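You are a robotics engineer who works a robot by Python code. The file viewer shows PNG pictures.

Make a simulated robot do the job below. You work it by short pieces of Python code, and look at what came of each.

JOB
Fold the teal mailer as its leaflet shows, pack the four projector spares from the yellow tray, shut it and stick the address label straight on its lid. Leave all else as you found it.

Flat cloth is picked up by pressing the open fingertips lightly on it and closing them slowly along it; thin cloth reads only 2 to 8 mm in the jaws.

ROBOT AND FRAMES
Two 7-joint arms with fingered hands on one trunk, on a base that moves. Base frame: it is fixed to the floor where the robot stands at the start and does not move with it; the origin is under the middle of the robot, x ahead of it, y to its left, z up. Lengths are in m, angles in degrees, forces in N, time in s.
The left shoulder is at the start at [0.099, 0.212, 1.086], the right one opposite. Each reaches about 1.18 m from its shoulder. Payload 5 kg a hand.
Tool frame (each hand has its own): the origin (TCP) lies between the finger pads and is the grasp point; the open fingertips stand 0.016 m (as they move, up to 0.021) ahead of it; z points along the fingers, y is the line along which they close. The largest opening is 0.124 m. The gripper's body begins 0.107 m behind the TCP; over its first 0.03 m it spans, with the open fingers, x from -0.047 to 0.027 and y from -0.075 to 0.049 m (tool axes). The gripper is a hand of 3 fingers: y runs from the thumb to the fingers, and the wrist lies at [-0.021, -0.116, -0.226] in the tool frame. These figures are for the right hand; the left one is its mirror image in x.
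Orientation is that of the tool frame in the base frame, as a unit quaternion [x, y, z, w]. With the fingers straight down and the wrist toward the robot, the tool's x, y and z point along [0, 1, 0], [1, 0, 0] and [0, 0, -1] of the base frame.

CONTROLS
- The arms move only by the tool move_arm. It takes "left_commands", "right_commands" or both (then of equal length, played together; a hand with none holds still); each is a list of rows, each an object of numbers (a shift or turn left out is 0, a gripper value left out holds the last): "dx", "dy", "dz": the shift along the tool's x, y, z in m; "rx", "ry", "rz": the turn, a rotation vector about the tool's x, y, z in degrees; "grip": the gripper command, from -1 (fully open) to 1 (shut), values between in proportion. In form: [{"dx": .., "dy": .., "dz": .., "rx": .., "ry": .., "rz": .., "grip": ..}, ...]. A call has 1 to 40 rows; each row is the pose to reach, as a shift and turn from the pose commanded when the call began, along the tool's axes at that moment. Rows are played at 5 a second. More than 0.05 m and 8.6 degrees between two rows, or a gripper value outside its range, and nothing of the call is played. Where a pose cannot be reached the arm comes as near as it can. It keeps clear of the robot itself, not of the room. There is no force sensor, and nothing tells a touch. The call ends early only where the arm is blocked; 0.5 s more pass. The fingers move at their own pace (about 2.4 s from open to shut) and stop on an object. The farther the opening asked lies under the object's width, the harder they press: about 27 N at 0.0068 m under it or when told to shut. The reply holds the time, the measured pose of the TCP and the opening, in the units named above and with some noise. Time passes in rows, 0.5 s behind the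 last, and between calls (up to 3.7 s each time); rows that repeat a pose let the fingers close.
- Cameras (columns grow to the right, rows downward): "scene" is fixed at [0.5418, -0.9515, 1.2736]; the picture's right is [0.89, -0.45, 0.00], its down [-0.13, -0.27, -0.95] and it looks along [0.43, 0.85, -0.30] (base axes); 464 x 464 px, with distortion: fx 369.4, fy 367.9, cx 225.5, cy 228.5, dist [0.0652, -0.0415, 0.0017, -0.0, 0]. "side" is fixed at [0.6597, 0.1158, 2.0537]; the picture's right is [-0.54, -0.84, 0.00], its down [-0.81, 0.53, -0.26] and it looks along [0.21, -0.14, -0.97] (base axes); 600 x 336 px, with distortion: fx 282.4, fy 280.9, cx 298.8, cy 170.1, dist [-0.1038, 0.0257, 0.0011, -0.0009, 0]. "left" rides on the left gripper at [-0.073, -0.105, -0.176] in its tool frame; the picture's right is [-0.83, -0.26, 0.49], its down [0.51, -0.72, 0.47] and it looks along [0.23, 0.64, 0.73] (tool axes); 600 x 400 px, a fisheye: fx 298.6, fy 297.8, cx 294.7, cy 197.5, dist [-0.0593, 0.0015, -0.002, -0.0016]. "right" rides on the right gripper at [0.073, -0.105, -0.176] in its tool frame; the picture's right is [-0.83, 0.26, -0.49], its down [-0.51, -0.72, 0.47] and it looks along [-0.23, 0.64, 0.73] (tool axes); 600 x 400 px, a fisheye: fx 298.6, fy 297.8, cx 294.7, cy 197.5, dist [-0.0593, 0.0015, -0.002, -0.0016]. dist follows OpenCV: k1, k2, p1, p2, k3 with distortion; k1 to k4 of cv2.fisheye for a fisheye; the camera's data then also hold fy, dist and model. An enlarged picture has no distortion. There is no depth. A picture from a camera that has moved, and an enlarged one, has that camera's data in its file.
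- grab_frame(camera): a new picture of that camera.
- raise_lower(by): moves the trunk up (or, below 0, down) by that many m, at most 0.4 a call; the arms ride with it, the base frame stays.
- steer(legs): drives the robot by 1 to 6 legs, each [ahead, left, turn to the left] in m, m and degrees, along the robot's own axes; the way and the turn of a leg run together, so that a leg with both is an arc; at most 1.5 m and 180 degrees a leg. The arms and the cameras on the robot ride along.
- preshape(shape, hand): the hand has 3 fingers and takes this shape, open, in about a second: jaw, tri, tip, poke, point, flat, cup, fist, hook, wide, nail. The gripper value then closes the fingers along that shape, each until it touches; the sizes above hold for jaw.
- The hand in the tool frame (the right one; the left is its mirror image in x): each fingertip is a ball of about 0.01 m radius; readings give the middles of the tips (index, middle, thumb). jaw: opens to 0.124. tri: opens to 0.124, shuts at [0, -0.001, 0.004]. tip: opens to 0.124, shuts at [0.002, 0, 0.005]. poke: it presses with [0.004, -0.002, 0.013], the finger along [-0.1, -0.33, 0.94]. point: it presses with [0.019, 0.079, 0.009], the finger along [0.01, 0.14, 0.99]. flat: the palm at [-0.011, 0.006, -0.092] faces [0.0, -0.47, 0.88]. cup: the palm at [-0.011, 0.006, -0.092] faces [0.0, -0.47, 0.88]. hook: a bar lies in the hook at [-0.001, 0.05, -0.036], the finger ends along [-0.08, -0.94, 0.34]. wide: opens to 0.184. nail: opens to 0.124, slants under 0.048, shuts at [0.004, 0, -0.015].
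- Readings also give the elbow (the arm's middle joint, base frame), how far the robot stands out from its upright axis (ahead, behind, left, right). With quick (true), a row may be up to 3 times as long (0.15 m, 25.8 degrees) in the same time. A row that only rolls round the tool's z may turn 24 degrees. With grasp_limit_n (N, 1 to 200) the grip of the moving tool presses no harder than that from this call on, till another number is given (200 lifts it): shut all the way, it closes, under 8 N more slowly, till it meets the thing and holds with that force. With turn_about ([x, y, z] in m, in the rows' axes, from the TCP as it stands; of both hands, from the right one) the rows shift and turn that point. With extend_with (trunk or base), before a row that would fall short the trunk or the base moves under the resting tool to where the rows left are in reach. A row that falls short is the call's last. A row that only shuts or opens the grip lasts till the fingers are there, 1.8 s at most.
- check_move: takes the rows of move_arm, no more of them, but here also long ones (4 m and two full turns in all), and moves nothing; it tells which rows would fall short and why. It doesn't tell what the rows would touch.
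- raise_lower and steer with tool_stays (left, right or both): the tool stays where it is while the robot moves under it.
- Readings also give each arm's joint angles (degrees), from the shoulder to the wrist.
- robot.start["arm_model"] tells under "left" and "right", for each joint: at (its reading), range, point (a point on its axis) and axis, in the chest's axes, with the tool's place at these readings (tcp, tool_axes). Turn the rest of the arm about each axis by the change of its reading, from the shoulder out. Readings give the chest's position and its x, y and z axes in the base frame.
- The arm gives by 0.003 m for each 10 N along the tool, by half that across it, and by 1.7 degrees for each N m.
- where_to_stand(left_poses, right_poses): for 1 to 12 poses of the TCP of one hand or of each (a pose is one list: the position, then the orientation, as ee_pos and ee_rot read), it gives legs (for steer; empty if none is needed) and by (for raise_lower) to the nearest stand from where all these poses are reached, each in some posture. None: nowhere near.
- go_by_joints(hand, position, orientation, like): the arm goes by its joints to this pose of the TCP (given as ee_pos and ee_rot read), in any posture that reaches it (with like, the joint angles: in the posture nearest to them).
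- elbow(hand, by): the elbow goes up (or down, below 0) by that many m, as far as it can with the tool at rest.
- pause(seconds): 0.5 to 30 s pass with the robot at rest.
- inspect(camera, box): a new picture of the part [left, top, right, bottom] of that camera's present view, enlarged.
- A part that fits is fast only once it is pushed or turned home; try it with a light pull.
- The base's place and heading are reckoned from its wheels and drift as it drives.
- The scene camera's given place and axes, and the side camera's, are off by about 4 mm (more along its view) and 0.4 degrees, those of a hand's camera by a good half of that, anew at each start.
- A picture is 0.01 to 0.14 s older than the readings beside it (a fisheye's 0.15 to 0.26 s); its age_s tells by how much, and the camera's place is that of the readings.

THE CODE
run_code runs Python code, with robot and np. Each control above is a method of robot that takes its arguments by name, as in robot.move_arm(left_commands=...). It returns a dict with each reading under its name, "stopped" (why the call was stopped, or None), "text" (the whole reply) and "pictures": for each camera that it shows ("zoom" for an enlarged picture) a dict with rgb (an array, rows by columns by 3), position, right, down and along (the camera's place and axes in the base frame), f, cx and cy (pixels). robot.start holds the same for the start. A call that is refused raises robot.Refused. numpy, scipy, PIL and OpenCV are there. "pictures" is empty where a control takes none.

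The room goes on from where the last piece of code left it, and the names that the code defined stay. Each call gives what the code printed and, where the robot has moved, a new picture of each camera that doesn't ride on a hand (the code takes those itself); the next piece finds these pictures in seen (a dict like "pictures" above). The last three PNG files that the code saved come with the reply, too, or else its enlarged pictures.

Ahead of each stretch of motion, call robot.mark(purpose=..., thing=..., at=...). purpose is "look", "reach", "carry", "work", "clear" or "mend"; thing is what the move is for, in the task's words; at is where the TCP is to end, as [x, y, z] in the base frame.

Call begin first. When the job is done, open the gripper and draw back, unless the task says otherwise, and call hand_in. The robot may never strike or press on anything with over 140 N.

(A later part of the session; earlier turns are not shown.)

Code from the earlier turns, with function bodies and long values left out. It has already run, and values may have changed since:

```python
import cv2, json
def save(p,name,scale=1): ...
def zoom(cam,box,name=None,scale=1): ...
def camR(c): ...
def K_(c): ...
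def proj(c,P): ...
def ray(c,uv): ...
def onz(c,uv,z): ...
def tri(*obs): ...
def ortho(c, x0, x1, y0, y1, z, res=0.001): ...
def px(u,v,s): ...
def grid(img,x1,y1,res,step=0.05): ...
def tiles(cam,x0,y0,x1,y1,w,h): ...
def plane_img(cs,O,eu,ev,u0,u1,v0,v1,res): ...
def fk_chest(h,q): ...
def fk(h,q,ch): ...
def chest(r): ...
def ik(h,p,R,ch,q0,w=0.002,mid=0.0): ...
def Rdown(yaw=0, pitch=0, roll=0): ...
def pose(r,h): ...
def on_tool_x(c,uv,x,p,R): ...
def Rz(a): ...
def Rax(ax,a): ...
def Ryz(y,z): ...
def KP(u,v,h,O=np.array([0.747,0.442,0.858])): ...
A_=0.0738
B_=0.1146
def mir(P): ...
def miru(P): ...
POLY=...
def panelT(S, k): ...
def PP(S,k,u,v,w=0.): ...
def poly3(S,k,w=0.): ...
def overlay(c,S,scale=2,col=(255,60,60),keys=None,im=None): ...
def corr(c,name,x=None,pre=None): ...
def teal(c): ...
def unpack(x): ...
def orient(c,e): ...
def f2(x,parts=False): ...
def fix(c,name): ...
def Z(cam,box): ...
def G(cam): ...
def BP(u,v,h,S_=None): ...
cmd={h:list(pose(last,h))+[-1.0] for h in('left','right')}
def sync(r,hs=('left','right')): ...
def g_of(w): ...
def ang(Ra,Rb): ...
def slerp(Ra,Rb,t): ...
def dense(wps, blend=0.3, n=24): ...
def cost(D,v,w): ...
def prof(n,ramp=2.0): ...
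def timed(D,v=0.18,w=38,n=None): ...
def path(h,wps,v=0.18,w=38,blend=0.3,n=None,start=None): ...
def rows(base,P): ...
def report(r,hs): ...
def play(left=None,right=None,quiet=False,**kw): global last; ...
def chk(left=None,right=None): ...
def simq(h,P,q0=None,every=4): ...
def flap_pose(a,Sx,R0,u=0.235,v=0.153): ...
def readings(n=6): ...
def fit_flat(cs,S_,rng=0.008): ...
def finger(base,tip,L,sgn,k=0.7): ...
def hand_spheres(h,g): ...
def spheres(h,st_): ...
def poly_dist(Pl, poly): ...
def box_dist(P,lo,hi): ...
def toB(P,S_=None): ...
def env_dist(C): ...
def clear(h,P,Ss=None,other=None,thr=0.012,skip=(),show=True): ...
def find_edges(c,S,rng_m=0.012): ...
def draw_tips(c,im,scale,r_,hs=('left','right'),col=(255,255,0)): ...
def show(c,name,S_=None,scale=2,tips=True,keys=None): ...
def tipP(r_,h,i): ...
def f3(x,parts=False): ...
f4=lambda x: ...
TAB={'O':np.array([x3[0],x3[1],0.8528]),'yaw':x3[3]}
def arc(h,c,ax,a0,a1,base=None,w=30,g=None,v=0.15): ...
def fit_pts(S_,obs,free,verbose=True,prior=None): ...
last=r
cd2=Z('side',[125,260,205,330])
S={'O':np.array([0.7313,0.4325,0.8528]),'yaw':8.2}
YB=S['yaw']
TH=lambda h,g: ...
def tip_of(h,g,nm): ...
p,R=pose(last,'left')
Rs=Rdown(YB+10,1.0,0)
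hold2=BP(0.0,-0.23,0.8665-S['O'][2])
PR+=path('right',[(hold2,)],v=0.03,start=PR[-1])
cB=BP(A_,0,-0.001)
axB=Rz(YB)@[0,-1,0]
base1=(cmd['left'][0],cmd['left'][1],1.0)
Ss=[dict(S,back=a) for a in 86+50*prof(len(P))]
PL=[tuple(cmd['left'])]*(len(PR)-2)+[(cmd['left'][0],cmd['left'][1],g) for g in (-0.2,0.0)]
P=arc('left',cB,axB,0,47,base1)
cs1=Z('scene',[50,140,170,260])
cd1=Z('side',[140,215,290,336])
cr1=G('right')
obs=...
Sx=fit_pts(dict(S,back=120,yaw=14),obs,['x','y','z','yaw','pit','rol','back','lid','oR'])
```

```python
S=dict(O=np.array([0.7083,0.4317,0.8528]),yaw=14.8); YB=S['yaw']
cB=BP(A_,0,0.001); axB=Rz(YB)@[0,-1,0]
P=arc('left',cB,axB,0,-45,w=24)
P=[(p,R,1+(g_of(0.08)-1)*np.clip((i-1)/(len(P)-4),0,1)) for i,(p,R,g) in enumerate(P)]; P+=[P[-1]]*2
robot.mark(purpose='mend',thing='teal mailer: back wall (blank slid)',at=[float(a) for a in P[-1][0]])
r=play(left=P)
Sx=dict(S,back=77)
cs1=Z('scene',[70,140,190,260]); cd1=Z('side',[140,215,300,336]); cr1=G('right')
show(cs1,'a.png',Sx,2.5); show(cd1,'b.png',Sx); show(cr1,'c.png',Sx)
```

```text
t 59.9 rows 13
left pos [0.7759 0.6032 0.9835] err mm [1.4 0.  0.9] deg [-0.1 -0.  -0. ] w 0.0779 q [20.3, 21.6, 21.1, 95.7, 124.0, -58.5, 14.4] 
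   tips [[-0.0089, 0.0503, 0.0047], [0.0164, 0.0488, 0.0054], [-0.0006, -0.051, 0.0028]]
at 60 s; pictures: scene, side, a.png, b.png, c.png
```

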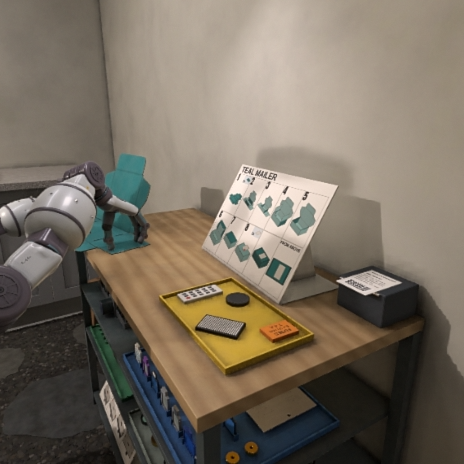

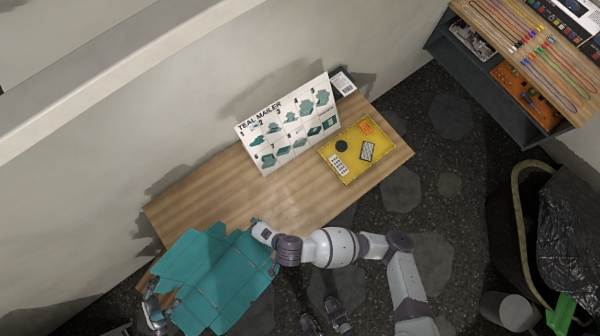

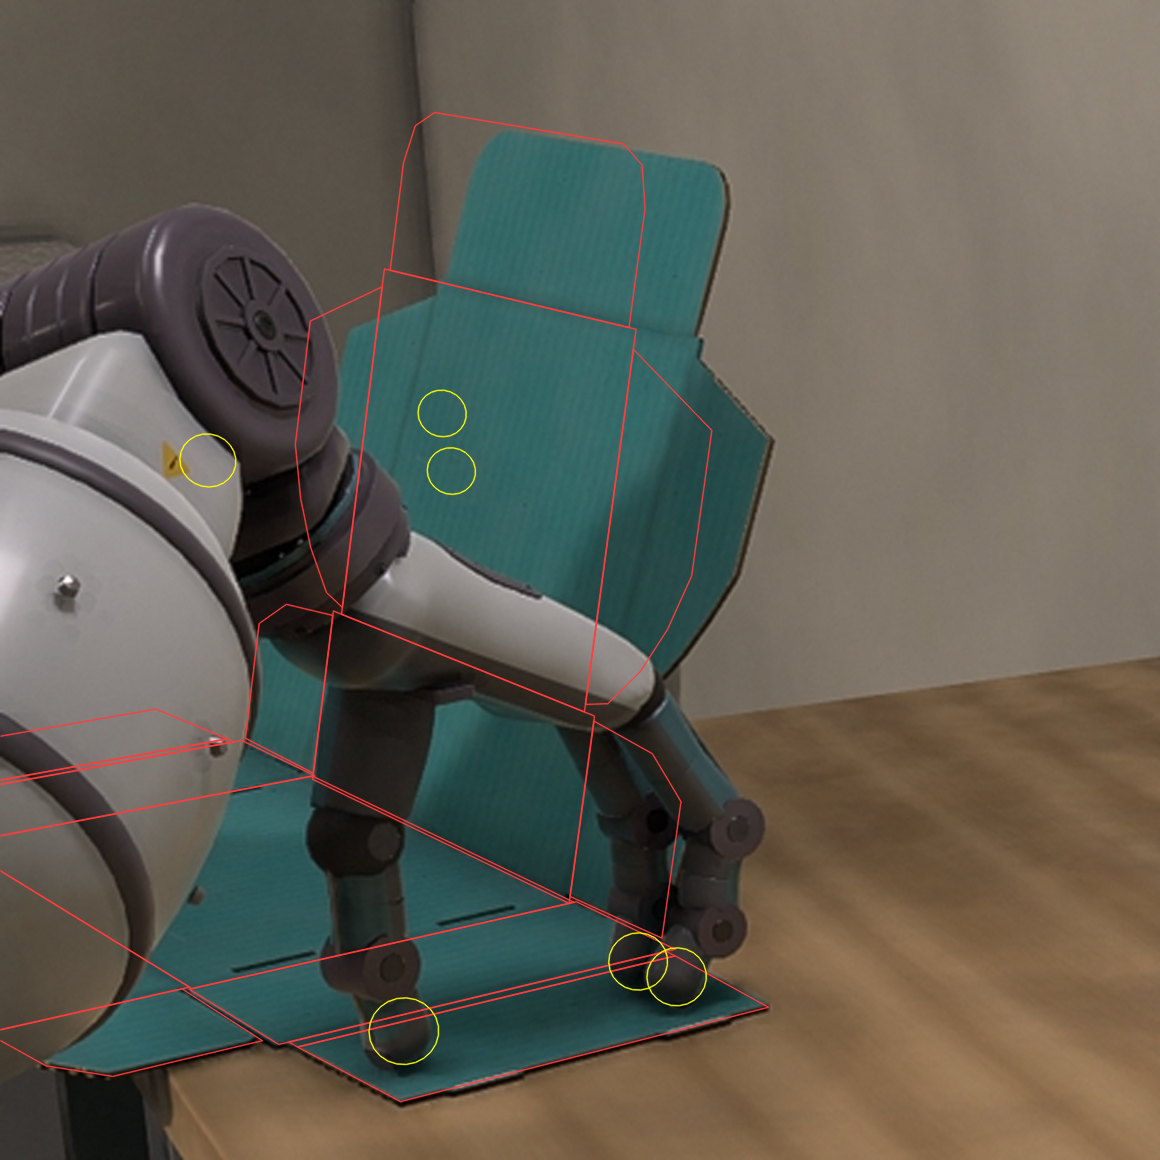

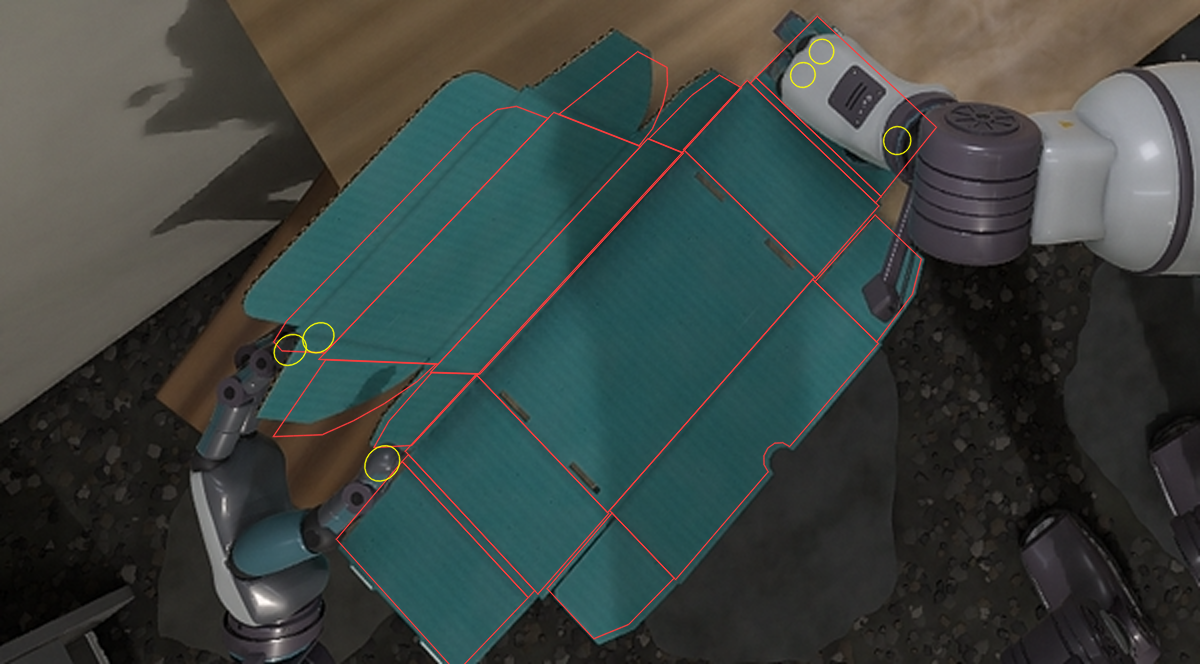

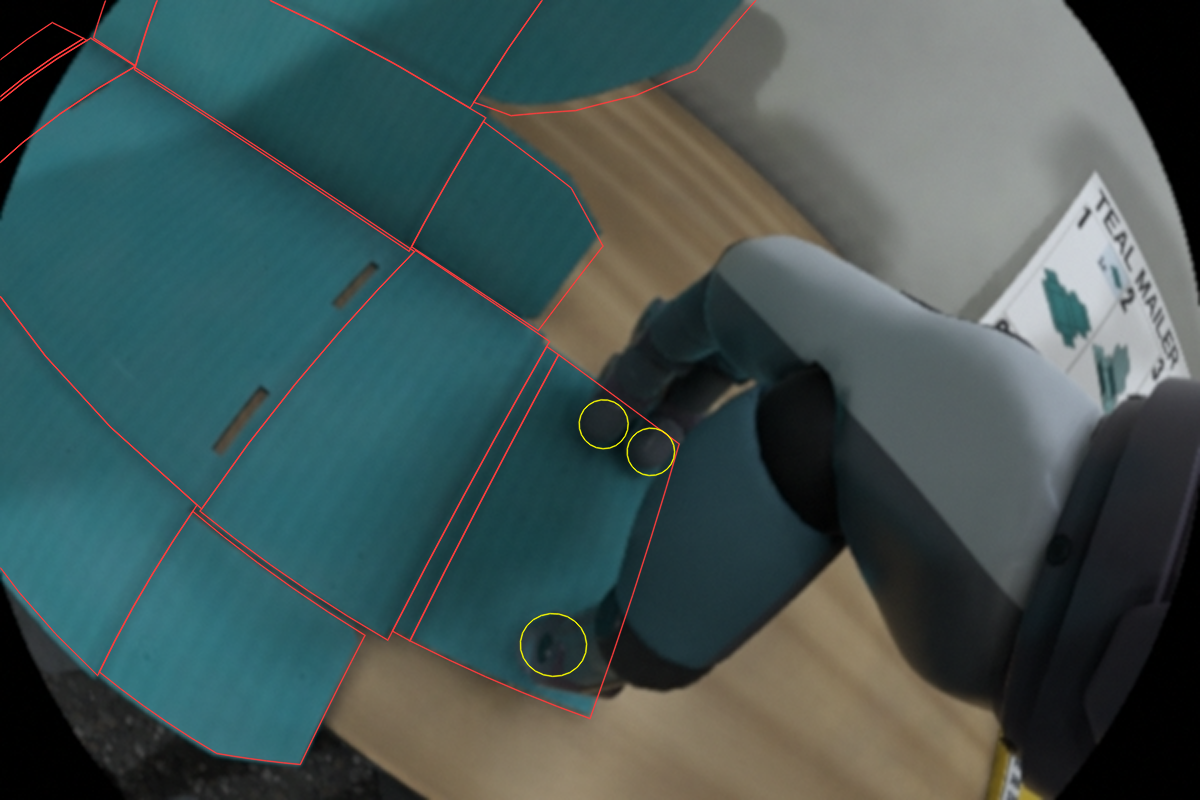

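```python
obs=[(cs1,2.5,(768,1007),'iR',(0.0678,-0.2654)),(cs1,2.5,(401,1101),'iR',(-0.0678,-0.2654)),(cs1,2.5,(771,440),'fR',(0.2618,-0.1675)),(cs1,2.5,(700,340),'lid',(0.2908,-0.1047)),(cs1,2.5,(351,329),'fL',(0.2618,0.1675)),(cs1,2.5,(439,281),'lid',(0.2908,0.1047)),
(cd1,2,(600,644),'eFL',(-0.1283,0.1816)),(cd1,2,(679,585),'front',(-0.1458,0.1125)),(cd1,2,(881,346),'front',(-0.1458,-0.1125)),(cd1,2,(614,31),'fR',(0.2618,-0.1675)),(cd1,2,(713,69),'eBR',(0.1283,-0.1816)),(cd1,2,(258,417),'fL',(0.2618,0.1675)),(cd1,2,(337,542),'iL',(0.0678,0.2654)),
(cr1,2,(299,764),'eFR',(-0.1283,-0.1816)),(cr1,2,(602,233),'eBR',(0.1283,-0.1816)),(cr1,2,(530,320),'eBR',(0.0774,-0.1816)),(cr1,2,(590,714),'iR',(-0.0678,-0.2654))]
Sx=fit_pts(dict(S,back=72),obs,['x','y','yaw','back','lid','fL'])
for i in range(3):
    Pt=tipP(last,'left',i); R,t=panelT(Sx,'fL'); print((Pt-t)@R)
show(Z('left',[200,120,420,330]),'a.png',Sx); show(Z('side',[125,260,205,336]),'b.png',Sx)
```

```text
{'x': 0.7059, 'y': 0.4321, 'yaw': 15.4, 'back': 67.7, 'lid': 2.2, 'fL': 2.7} res mm [0.8 0.2 1.  1.3 1.  0.9 3.1 2.8 2.7 0.4 2.  0.7 3.3 0.6 1.8 4.  1.1]
[ 0.2377  0.1378 -0.0344]
[ 0.2147  0.1285 -0.0398]
[0.1946 0.1527 0.0565]
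at 60 s; pictures: a.png, b.png
```

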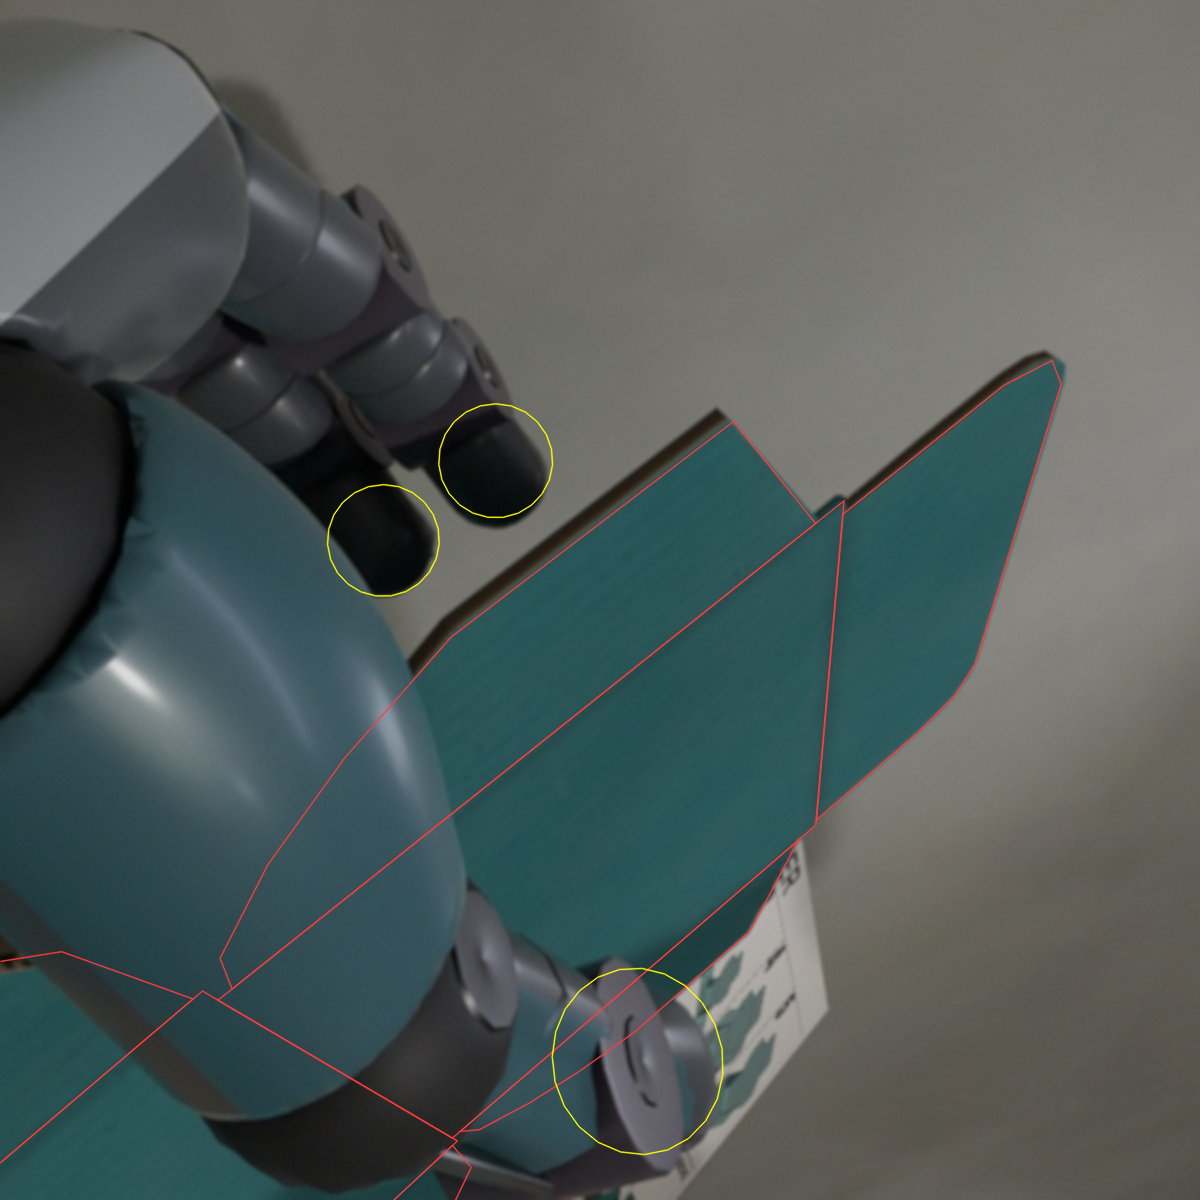

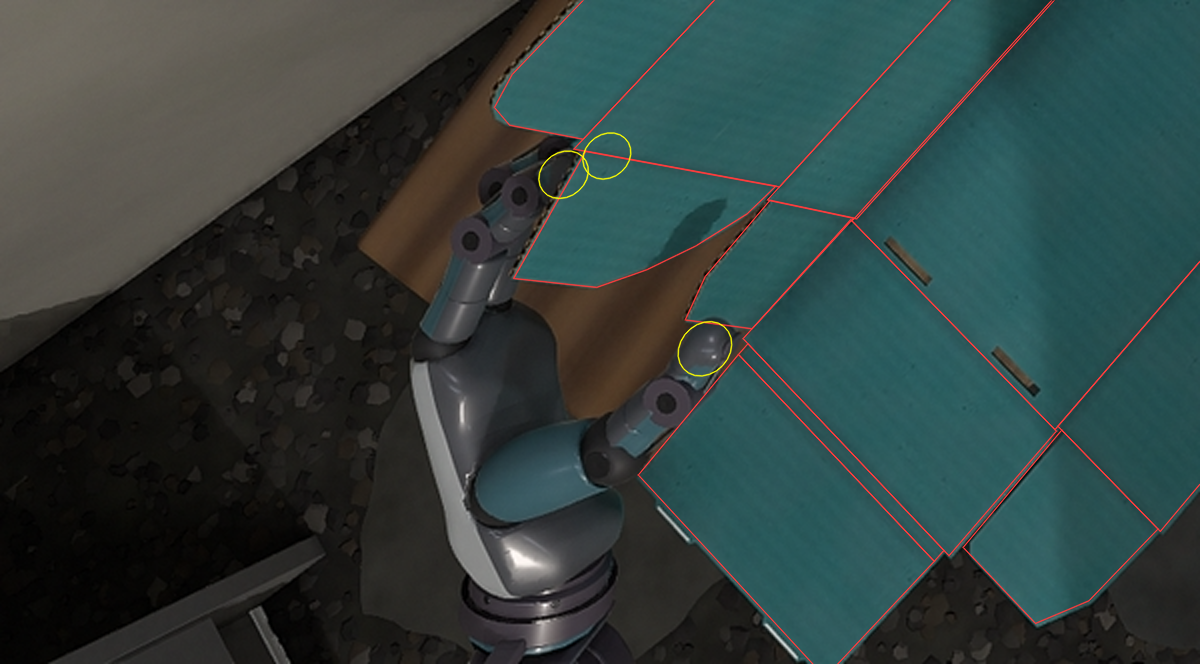

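```python
S=dict(O=np.array([0.7064,0.4321,0.8528]),yaw=15.3,back=67.7,lid=2.2,fL=2.7); YB=S['yaw']
def touch_place(h,R,g,S_,k,pt,names_,side=-1,gap=0.0):
    # TCP so that the named tips touch panel k (side -1: outer face) with their mean over the point pt
    C,rad,nm=hand_spheres(h,g); idx=[nm.index(n) for n in names_]; Rp_,t=panelT(S_,k)
    Q=(C[idx]@R.T)@Rp_; off=np.zeros(3); off[:2]=np.array(pt)-Q[:,:2].mean(0)
    off[2]=(-0.002-gap-(Q[:,2]+rad[idx]).max()) if side<0 else (gap-(Q[:,2]-rad[idx]).min())
    return Rp_@off+t
def back_push(a,tilt,roll,g,gap=0.,pt=(A_+0.054,0.088)):
    R=Rz(YB)@Rax([0,-1,0],roll)@Ryz([0,0,-1],Rz(-tilt)@[0,-1,0]); Si=dict(S,back=a)
    return (touch_place('left',R,g,Si,'back',pt,('idxT','midT'),-1,gap),R,g),Si
for tilt in (25,35,45):
  for lag in (0,15):
    A=np.linspace(68,142,12); L=[back_push(a,tilt,80+(a-68)/74*(62-lag),g_of(0.03)) for a in A]
    print(tilt,lag,end=' '); clear('left',[l[0] for l in L],[l[1] for l in L],thr=0.008,skip=('back',))
    q=np.array(last['left_joint angles'])
    for i in (0,6,11):
        q,e,er,pts=ik('left',L[i][0][0],L[i][0][1],chest(last),q,w=0.004); print('   ',q.round(0),round(e,4),pts[3].round(2),end='')
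    print()
```

```text
25 0 left 12 rows: base/th2 -12@11, base/th3 -10@11, base/thT -8@11, fL/idx1 6@0, iL/drum 3@9, iL/flange -31@11, iL/palm -13@11, iL/th1 5@11, lid/idx3 5@0, lid/idxT 2@11, oL/th1 -16@11, oL/th2 -13@11, oL/th3 4@11, sL/palm 6@11, sL/th1 2@11, table/th1 -14@11, table/th2 -13@11, table/th3 -8@11, table/thT -6@11
    [ 16.  30.  15. 114.  73. -60.  41.] 0.0 [0.19 0.7  0.87]    [  9.  14.  23. 117.  88. -49.  -7.] 0.0 [0.12 0.58 0.83]    [ 12.  -1.  32. 108. 109. -63. -53.] 0.0 [0.14 0.47 0.81]
25 15 left 12 rows: base/th2 2@11, base/th3 5@11, base/thT 5@11, fL/idx1 6@0, iL/flange -2@11, lid/idx3 5@0, lid/idxT 2@4, oL/th1 6@11, oL/th2 3@11, table/th1 8@11, table/th2 4@11, table/th3 7@11, table/thT 7@11
    [ 16.  30.  15. 114.  73. -60.  41.] 0.0 [0.19 0.7  0.87]    [  8.  19.  21. 118.  83. -48.   7.] 0.0 [0.12 0.63 0.84]    [  7.   6.  27. 114. 100. -53. -32.] 0.0 [0.11 0.52 0.82]
35 0 left 12 rows: base/th2 -13@11, base/th3 -9@11, base/thT -8@11, fL/idx1 -4@0, fL/palm -7@0, iL/flange -11@11, iL/palm 1@11, lid/idx3 5@0, lid/idxT 3@11, oL/th1 -10@11, oL/th2 -10@11, oL/th3 6@11, sL/palm 6@11, table/th1 -8@11, table/th2 -11@11, table/th3 -7@11, table/thT -6@11
    [ 18.  32.  13. 117.  65. -66.  44.] 0.0 [0.21 0.72 0.88]    [  5.  20.  19. 122.  75. -42.   3.] 0.0 [0.1  0.63 0.85]    [  8.  -1.  30. 114. 103. -53. -55.] 0.0 [0.11 0.46 0.81]
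35 15 left 12 rows: base/th2 5@11, base/th3 6@11, base/thT 4@11, fL/idx1 -4@0, fL/palm -7@0, lid/idx3 5@0, lid/idxT 3@4, oL/th2 7@11, table/th2 7@11, table/th3 8@11, table/thT 6@11
    [ 18.  32.  13. 117.  65. -66.  44.] 0.0 [0.21 0.72 0.88]    [  6.  24.  18. 123.  69. -46.  17.] 0.0 [0.11 0.66 0.86]    [  3.   9.  23. 120.  90. -43. -27.] 0.0 [0.07 0.55 0.83]
45 0 left 12 rows: base/th1 5@11, base/th2 -11@11, base/th3 -8@11, base/thT -8@11, fL/idx1 -7@0, fL/palm -22@6, lid/idx3 5@0, lid/idxT 4@11, oL/th1 -5@11, oL/th2 -7@11, table/th1 -2@11, table/th2 -9@11, table/th3 -6@11, table/thT -6@11
    [ 22.  34.  10. 119.  58. -73.  46.] 0.0 [0.23 0.73 0.89]    [  3.  26.  14. 127.  55. -38.  19.] 0.0 [0.09 0.68 0.87]    [ -6.  42.  -1. 120.  41.  14.  21.] 0.0 [0.06 0.78 0.95]
45 15 left 12 rows: base/th2 7@11, base/th3 7@11, base/thT 4@11, fL/idx1 -7@0, fL/palm -21@3, fL/th1 -0@11, lid/idx3 5@0, lid/idxT 4@4, table/thT 6@11
    [ 22.  34.  10. 119.  58. -73.  46.] 0.0 [0.23 0.73 0.89]    [  6.  27.  15. 128.  53. -48.  27.] 0.0 [0.11 0.68 0.87]    [ -6.  37.   7. 126.  55.  -9.  15.] 0.0 [0.05 0.75 0.93]
at 60 s; pictures: none, as the robot has not moved
```

```python
def back_push2(a,yw,pt_,rl,gap=0.,pt=(A_+0.052,0.08)):
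    R=Rz(YB)@Rax([0,-1,0],rl)@Rdown(yw,pt_); Si=dict(S,back=a)
    return (touch_place('left',R,1.0,Si,'back',pt,('idxT','thT'),-1,gap),R,1.0),Si
for yw,pt_,r0,r1 in ((-90,30,-35,0),(-100,40,-30,0),(-110,45,-25,0),(-90,15,-35,0),(-75,30,-40,0)):
    A=np.linspace(68,142,12); L=[back_push2(a,yw,pt_,r0+(a-68)/74*(r1-r0)) for a in A]
    print(yw,pt_,r0,end=' '); clear('left',[l[0] for l in L],[l[1] for l in L],thr=0.008)
    q=np.array(last['left_joint angles'])
    for i in (0,6,11):
        q,e,er,pts=ik('left',L[i][0][0],L[i][0][1],chest(last),q,w=0.004); print('   ',q.round(0),round(e,4),pts[3].round(2),end='')
    print()
```

```text
-90 30 -35 left 12 rows: back/idx2 3@0, back/idx3 2@0, back/idxT 0@6, back/th2 6@7, back/th3 4@7, back/thT -0@8, eBL/th2 6@7, eBL/th3 7@7, lid/idx2 2@0, lid/idx3 3@0, lid/idxT 7@6
    [ 47.  34.  -3.  79. 105. -96. -42.] 0.0 [0.39 0.72 0.93]    [ 37.  35.   4.  95. 101. -90. -51.] 0.0 [0.33 0.73 0.91]    [ 28.  33.   9. 106.  97. -85. -62.] 0.0 [0.27 0.72 0.89]
-100 40 -30 left 12 rows: back/idx2 2@0, back/idx3 1@0, back/idxT -0@2, back/th2 7@8, back/th3 5@8, back/thT -0@8, eBL/th2 7@8, lid/idx2 1@0, lid/idx3 1@0, lid/idxT 5@7
    [  47.   29.    2.   72.  111. -101.  -53.] 0.0 [0.4  0.69 0.91]    [ 39.  30.   7.  87. 109. -98. -61.] 0.0 [0.35 0.7  0.89]    [ 33.  29.  11.  96. 106. -96. -71.] 0.0 [0.31 0.69 0.88]
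-110 45 -25 left 12 rows: back/idx2 1@0, back/idx3 0@0, back/idxT -0@0, back/th3 6@11, back/thT -0@11, lid/idx1 7@0, lid/idx2 -1@0, lid/idx3 0@0, lid/idxT 4@8
    [  50.   28.   -0.   64.  118. -108.  -62.] 0.0 [0.43 0.68 0.92]    [  43.   30.    2.   79.  117. -104.  -68.] 0.0 [0.38 0.7  0.91]    [  37.   31.    5.   88.  114. -102.  -76.] 0.0 [0.34 0.7  0.89]
-90 15 -35 left 12 rows: back/idx2 2@0, back/idx3 2@0, back/idxT -0@9, back/thT 1@11, lid/idx2 2@0, lid/idx3 4@0
    [  54.   36.  -11.   77.   99. -103.  -40.] 0.0 [0.43 0.73 0.96]    [ 43.  39.  -4.  97.  94. -94. -45.] 0.0 [0.36 0.75 0.94]    [ 32.  39.   2. 110.  87. -86. -53.] 0.0 [0.3  0.76 0.92]
-75 30 -40 left 12 rows: back/idx2 6@0, back/idx3 4@0, back/idxT 1@0, back/th2 -4@0, back/th3 -1@0, back/thT -0@10, eBL/th1 7@0, eBL/th2 -4@0, eBL/th3 3@0, fL/palm 4@0, fL/th1 -4@0, fL/th2 0@0, lid/idx2 6@0, lid/idx3 5@0, lid/th2 4@0
    [ 42.  38.  -4.  88. 100. -86. -27.] 0.0 [0.36 0.75 0.94]    [ 31.  38.   5. 104.  95. -77. -39.] 0.0 [0.29 0.75 0.91]    [ 21.  34.  12. 114.  91. -71. -53.] 0.0 [0.22 0.73 0.89]
at 60 s; pictures: none, as the robot has not moved
```

```python
def bp(a,gap=0.): return back_push2(a,-98,38,-45+(a-68)/74*35,gap)
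pre_push=bp(68,0.012)[0]
p0,R0_=cmd['left'][0],cmd['left'][1]
w1=(p0+Rz(YB)@[0.01,0.075,0.0],slerp(R0_,pre_push[1],0.15),g_of(0.06))
w2=(pre_push[0]+Rz(YB)@[0.025,0.10,0.04],slerp(R0_,pre_push[1],0.9),0.9)
PL=path('left',[w1,w2,pre_push],blend=0.4)
Rfl=Rdown(YB+35,5); pR=BP(0.0,0.04,0.06)-Rfl@np.array([-0.004,0.13,-0.024])
PR=path('right',[(cmd['right'][0]+[0,0,0.04],),(pR+[0,0,0.01],Rfl)],blend=0.5,n=len(PL))
clear('left',PL,S,PR,thr=0.01); clear('right',PR,S,PL,thr=0.01); simq('left',PL); simq('right',PR)
A=np.linspace(68,142,12); L=[bp(a) for a in A]; clear('left',[l[0] for l in L],[l[1] for l in L],thr=0.008)
```

```text
left 14 rows: 
right 14 rows: iR/thT 9@0
0 [0.772 0.62  0.983] [ 21.  23.  22.  93. 125. -62.  12.] 0.0 0.0 elbow [0.22 0.65 0.84]
4 [0.776 0.668 0.966] [ 34.  30.  19.  73. 127. -87.  -8.] 0.0 0.0 elbow [0.32 0.71 0.89]
8 [0.795 0.649 0.938] [  48.   34.    8.   60.  121. -104.  -31.] 0.0 0.0 elbow [0.4  0.72 0.94]
12 [0.803 0.551 0.893] [  50.   31.   -3.   65.  115. -101.  -42.] 0.0 0.0 elbow [0.42 0.7  0.93]
13 [0.803 0.543 0.89 ] [  50.   31.   -3.   66.  115. -101.  -42.] 0.0 0.0 elbow [0.42 0.7  0.93]
0 [0.764 0.205 0.877] [ 53.  31. -44. 123.  23. -87.  37.] 0.0 0.0 elbow [ 0.43 -0.19  0.93]
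4 [0.723 0.251 0.901] [ 54.  29. -47. 128.  26. -88.  34.] 0.0 0.0 elbow [ 0.44 -0.18  0.93]
8 [0.667 0.313 0.894] [ 54.  26. -53. 130.  25. -85.  30.] 0.0 0.0 elbow [ 0.44 -0.16  0.91]
12 [0.615 0.371 0.888] [ 53.  23. -58. 131.  25. -83.  25.] 0.0 0.0 elbow [ 0.45 -0.13  0.9 ]
13 [0.611 0.375 0.888] [ 53.  23. -59. 131.  25. -83.  25.] 0.0 0.0 elbow [ 0.45 -0.12  0.9 ]
left 12 rows: back/idx2 7@0, back/idx3 4@0, back/idxT -0@4, back/th2 7@5, back/th3 5@5, back/thT -0@10, eBL/th2 7@5, lid/idx2 6@0, lid/idx3 4@0, lid/idxT 5@4
at 60 s; pictures: none, as the robot has not moved
```

```python
robot.mark(purpose='reach',thing='teal mailer (base and back wall)',at=[float(a) for a in pre_push[0]])
r=play(PL,PR)
r=robot.preshape(shape='flat',hand='right'); last=r; print(r['text']); cmd['right'][2]=-1.0
show(Z('scene',[30,140,170,280]),'a.png',S,2.5); show(Z('side',[140,215,300,336]),'b.png',S); show(G('right'),'c.png',S)
for i in range(3): print(toB(tipP(last,'right',i)))
```

```text
t 63.1 rows 14
left pos [0.8037 0.5435 0.8892] err mm [ 0.6  0.4 -0.4] deg [-0.3  0.1 -0.2] w 0.0 q [49.7, 30.9, -3.1, 65.4, 114.8, -101.0, -42.5] 
   tips [[-0.0092, 0.0055, 0.0053], [0.0157, 0.0045, 0.0037], [0.0004, -0.0091, 0.0023]]
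right pos [0.6113 0.3766 0.8871] err mm [-0.1  1.4 -0.5] deg [ 0.2 -0.2 -0.1] w 0.0755 q [53.4, 22.7, -59.2, 131.3, 24.7, -82.6, 25.4] 
   tips [[0.008, 0.0464, 0.0052], [-0.0159, 0.0465, 0.0051], [0.0006, -0.0477, 0.0037]]
t: 64.0
left_ee_pos: [0.8041, 0.5434, 0.889]
left_ee_rot: [0.846, 0.176, -0.336, 0.375]
left_width: 0.0
left_shape: jaw
left_fingertips: [[-0.008, 0.0045, 0.0045], [0.0153, 0.0024, 0.0043], [0.0002, -0.0069, 0.0024]]
left_joint angles: [49.7, 30.9, -3.1, 65.4, 114.8, -101.0, -42.5]
left_elbow: [0.4204, 0.7005, 0.9298]
right_ee_pos: [0.6114, 0.3771, 0.8866]
right_ee_rot: [0.34, 0.939, 0.043, 0.015]
right_width: 0.119
right_shape: flat
right_fingertips: [[0.0158, 0.1122, -0.0238], [-0.0147, 0.1231, -0.0148], [0.0588, 0.064, -0.0568]]
right_joint angles: [53.4, 22.6, -59.2, 131.3, 24.7, -82.6, 25.5]
right_elbow: [0.4476, -0.1235, 0.899]
trunk travel left (down, up): [-0.473, 0.091]
robot x, y, heading: [0.1437, 0.2412, -0.1]
stands out: [0.757, 0.26, 0.614, 0.455]
chest position: [0.1842, 0.2436, 1.29]
chest axes: [[0.9192, -0.0023, -0.3937], [0.0024, 1.0, -0.0001], [0.3937, -0.0009, 0.9192]]
[-0.0253  0.0476  0.0677]
[0.0017 0.0293 0.0597]
[-0.0917  0.0537  0.0963]
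at 64 s; pictures: scene, side, a.png, b.png, c.png
```

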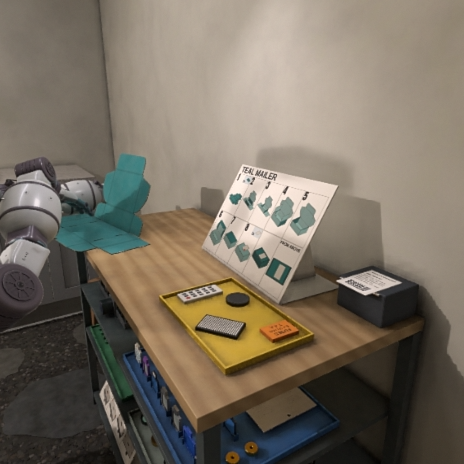

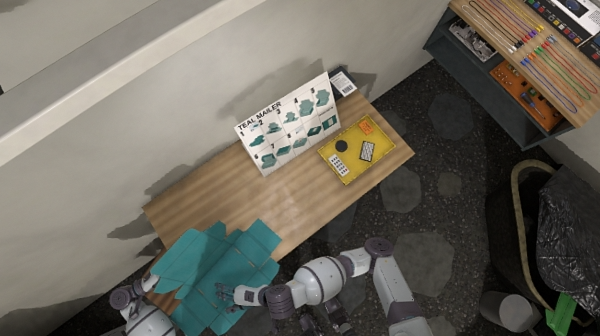

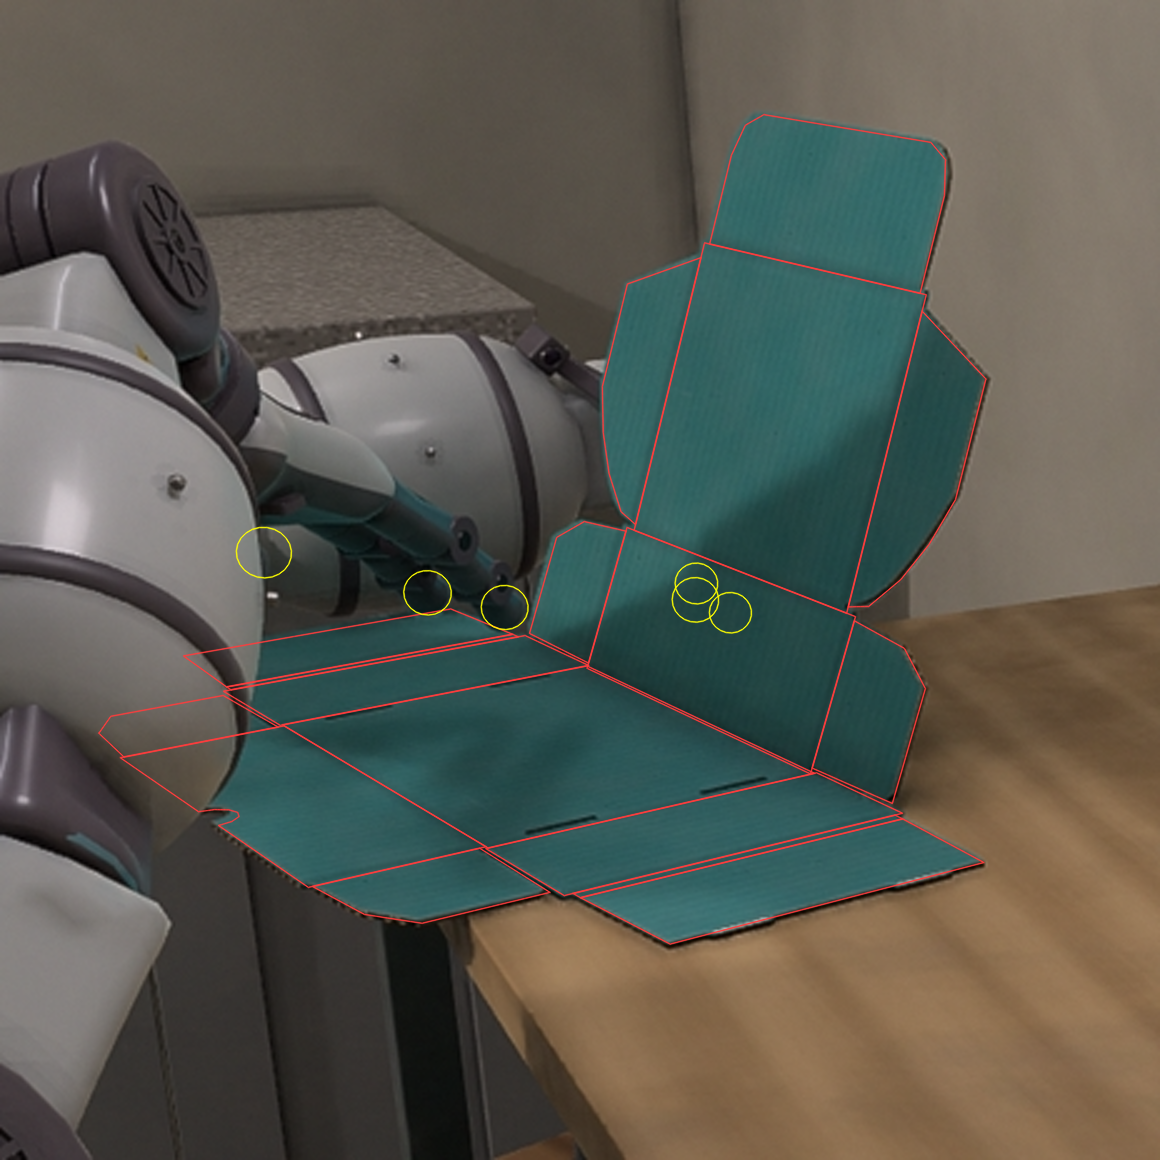

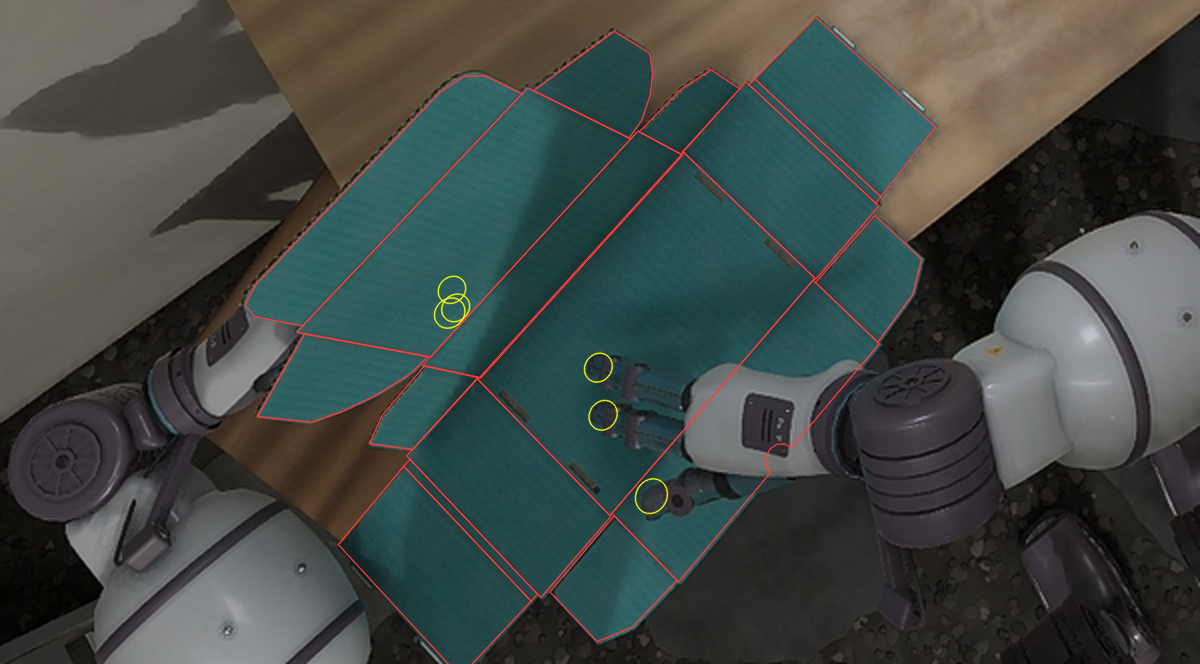

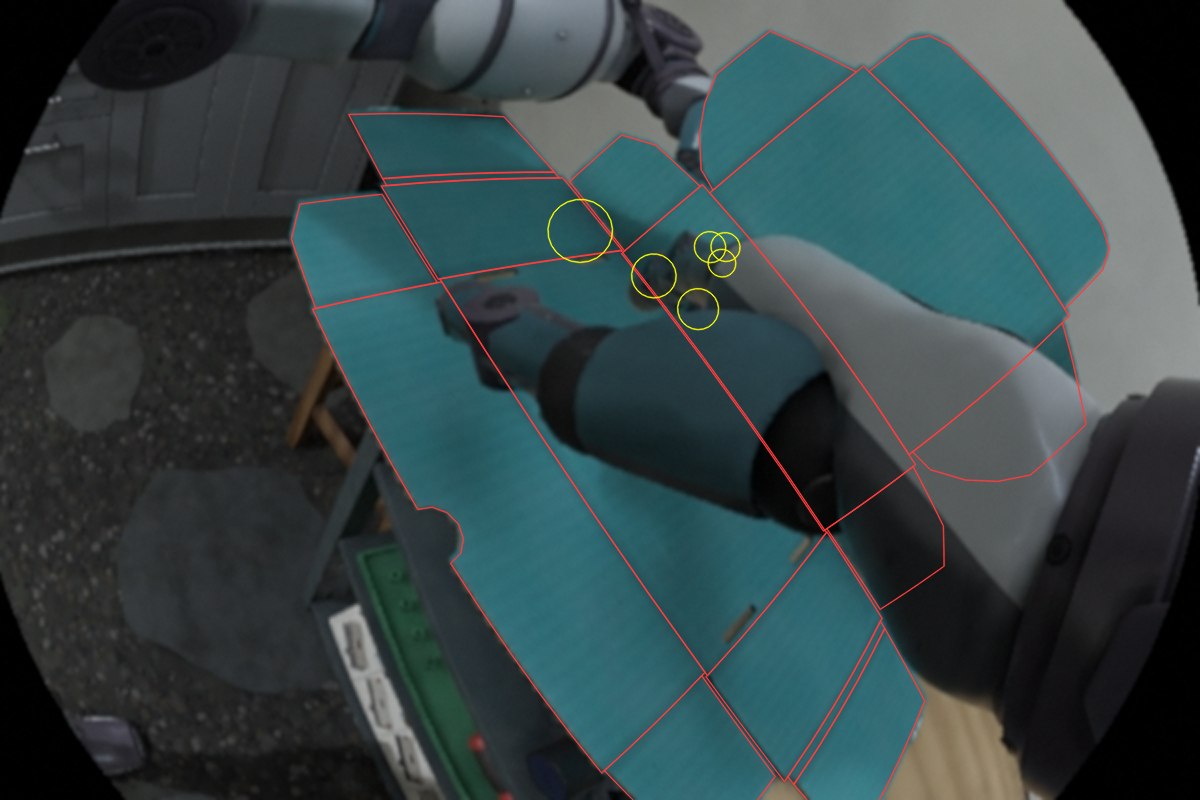

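```python
r=play(right=path('right',[(cmd['right'][0]+[0,0,-0.033],)],v=0.08))
for i in range(3): print(toB(tipP(last,'right',i)))
def arm_spheres(h,P,q0=None):
    q=np.array(q0 if q0 is not None else last[h+'_joint angles']); ch=chest(last); out=[]
    for p,R,g in P:
        q,e,er,pts=ik(h,p,R,ch,q,w=0.004); a=np.array(pts[5])-np.array(pts[4]); 
        wr=p+R@np.array([0.021 if h=='left' else -0.021,-0.116,-0.226]); el=pts[3]; d=pts[4]-wr; d/=np.linalg.norm(d)
        out.append((np.array([wr+d*0.07,wr+d*0.14,wr+d*0.19,wr+d*0.25,wr+d*0.34,el]),np.array([0.052,0.074,0.078,0.06,0.05,0.06])))
    return out
def clear_arm(h,P,Ss=None,thr=0.03,q0=None):
    idx=list(range(0,len(P),2))+[len(P)-1]; out={}
    for i,(C,rad) in zip(idx,arm_spheres(h,[P[i] for i in idx],q0)):
        d=env_dist(C); Si=None if Ss is None else (Ss if isinstance(Ss,dict) else Ss[min(i,len(Ss)-1)])
        if Si is not None:
            for k in POLY:
                R,t=panelT(Si,k); d[k]=poly_dist((C-t)@R,POLY[k])
        for k,v in d.items():
            m=(v-rad).min()
            if m<thr and (k not in out or m<out[k][0]): out[k]=(m,i)
    print(h,'arm:',', '.join('%s %.0f@%d'%(k,v[0]*1000,v[1]) for k,v in out.items()))
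clear_arm('left',[l[0] for l in L],[l[1] for l in L],0.05)
C,rad=arm_spheres('left',[cmd['left']])[0]; c=Z('side',[100,215,300,336]); im=overlay(c,S)
for a,b in zip(C,rad): cv2.circle(im,tuple(int(t) for t in proj(c,a)*2),int(b*c['f']*2/((a-c['position'])@camR(c)[2])),(255,255,0),1)
save(im,'a.png')
```

```text
t 65.1 rows 4
right pos [0.611  0.3751 0.8532] err mm [-0.4 -0.1 -1.4] deg [ 0.1 -0.1 -0.1] w 0.0 q [51.1, 23.7, -60.2, 129.2, 22.6, -78.5, 24.4] 
   tips [[0.0163, 0.1189, -0.0307], [-0.0146, 0.1304, -0.0239], [0.0514, 0.0692, -0.058]]
[-0.0215  0.0497  0.0416]
[0.0061 0.0313 0.0358]
[-0.0842  0.0488  0.0644]
left arm: iL 10@0
at 65 s; pictures: scene, side, a.png
```

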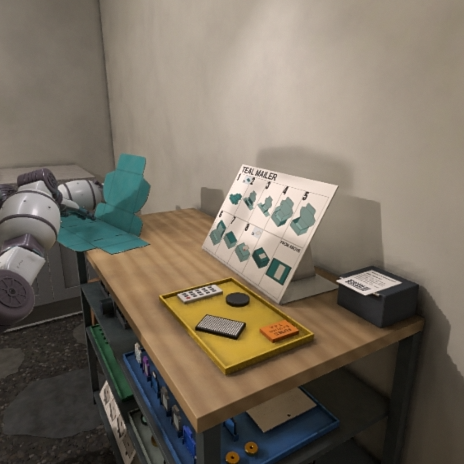

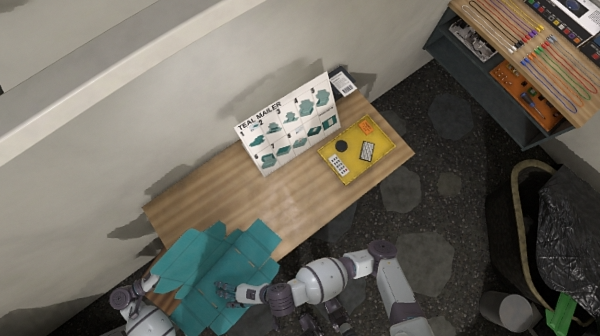

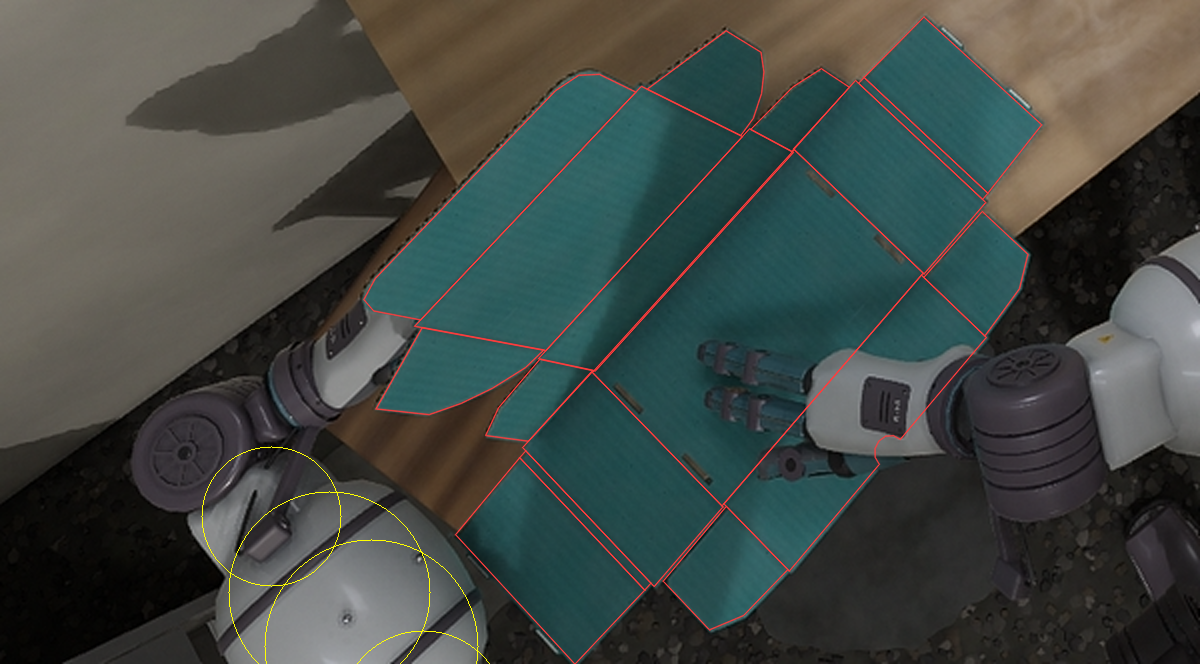

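```python
tI=np.array([0.0163,0.1189,-0.0307]); tM=np.array([-0.0146,0.1304,-0.0239])
Rfl=Rdown(YB+35,2,-8); print(Rfl@tI,Rfl@tM,Rfl@np.array([0.0514,0.0692,-0.058]))
pR=BP(-0.005,0.045,0.01-0.007)-Rfl@(tI+tM)/2
P=path('right',[(pR+[0,0,0.012],Rfl)],v=0.08); P+=path('right',[(pR,)],v=0.03,start=P[-1])
r=play(right=P)
for i in range(3): print(toB(tipP(last,'right',i)))
```

```text
[0.0596 0.1037 0.0323] [0.0912 0.0925 0.0302] [-0.0023  0.0895  0.0527]
t 66.8 rows 6
right pos [0.6153 0.3784 0.8268] err mm [1.  2.3 2.2] deg [ 0.7 -0.7 -0.1] w 0.0 q [51.5, 21.9, -65.1, 127.3, 13.9, -82.0, 23.5] 
   tips [[0.0156, 0.1195, -0.0305], [-0.0164, 0.1325, -0.026], [0.0514, 0.0692, -0.058]]
[-0.0166  0.0559  0.0081]
[0.0125 0.0368 0.0088]
[-0.0813  0.0587  0.0277]
at 67 s; pictures: scene, side
```

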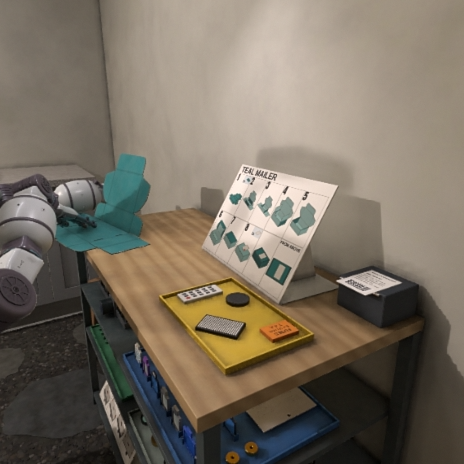

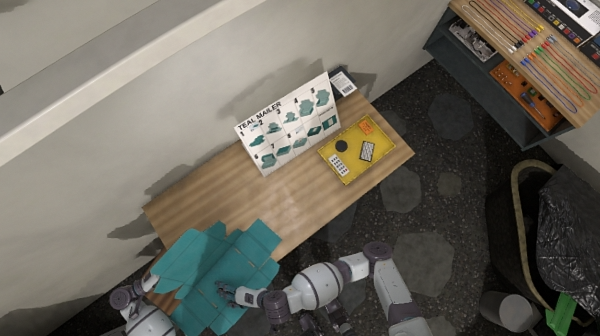

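```python
robot.mark(purpose='work',thing='teal mailer: back wall',at=[float(a) for a in bp(140)[0][0]])
PR=path('right',[(cmd['right'][0]+[0,0,-0.0065],)],v=0.03)
D=[tuple(cmd['left'])]*1+[bp(a)[0] for a in np.linspace(68,110,15)]
PL=[tuple(cmd['left'])]*(len(PR)-1)+timed(D,0.045,25)
r=play(PL,PR)
for i in range(3): print(toB(tipP(last,'right',i)))
Sx=dict(S,back=110)
cs1=Z('scene',[30,140,170,280]); cd1=Z('side',[140,215,300,336]); cr1=G('right')
show(cs1,'a.png',Sx,2.5); show(cd1,'b.png',Sx)
```

```text
t 69.0 rows 9
left pos [0.7575 0.5295 0.9078] err mm [ 2.1 -0.5  1.8] deg [-0.4 -0.4  0.1] w 0.0 q [40.0, 33.1, 2.0, 84.3, 112.7, -95.0, -52.6] 
   tips [[-0.008, 0.0045, 0.0045], [0.0153, 0.0024, 0.0043], [0.0008, -0.0076, 0.0021]]
right pos [0.6151 0.3777 0.8237] err mm [0.8 1.6 5.6] deg [ 1.8 -1.6  0. ] w 0.0 q [50.8, 22.4, -65.1, 127.3, 12.7, -80.1, 23.6] 
   tips [[0.0159, 0.1191, -0.0305], [-0.015, 0.131, -0.0248], [0.0514, 0.0692, -0.058]]
[-0.0184  0.0549  0.0079]
[0.0094 0.0361 0.0075]
[-0.0829  0.0574  0.0263]
at 69 s; pictures: scene, side, a.png, b.png
```

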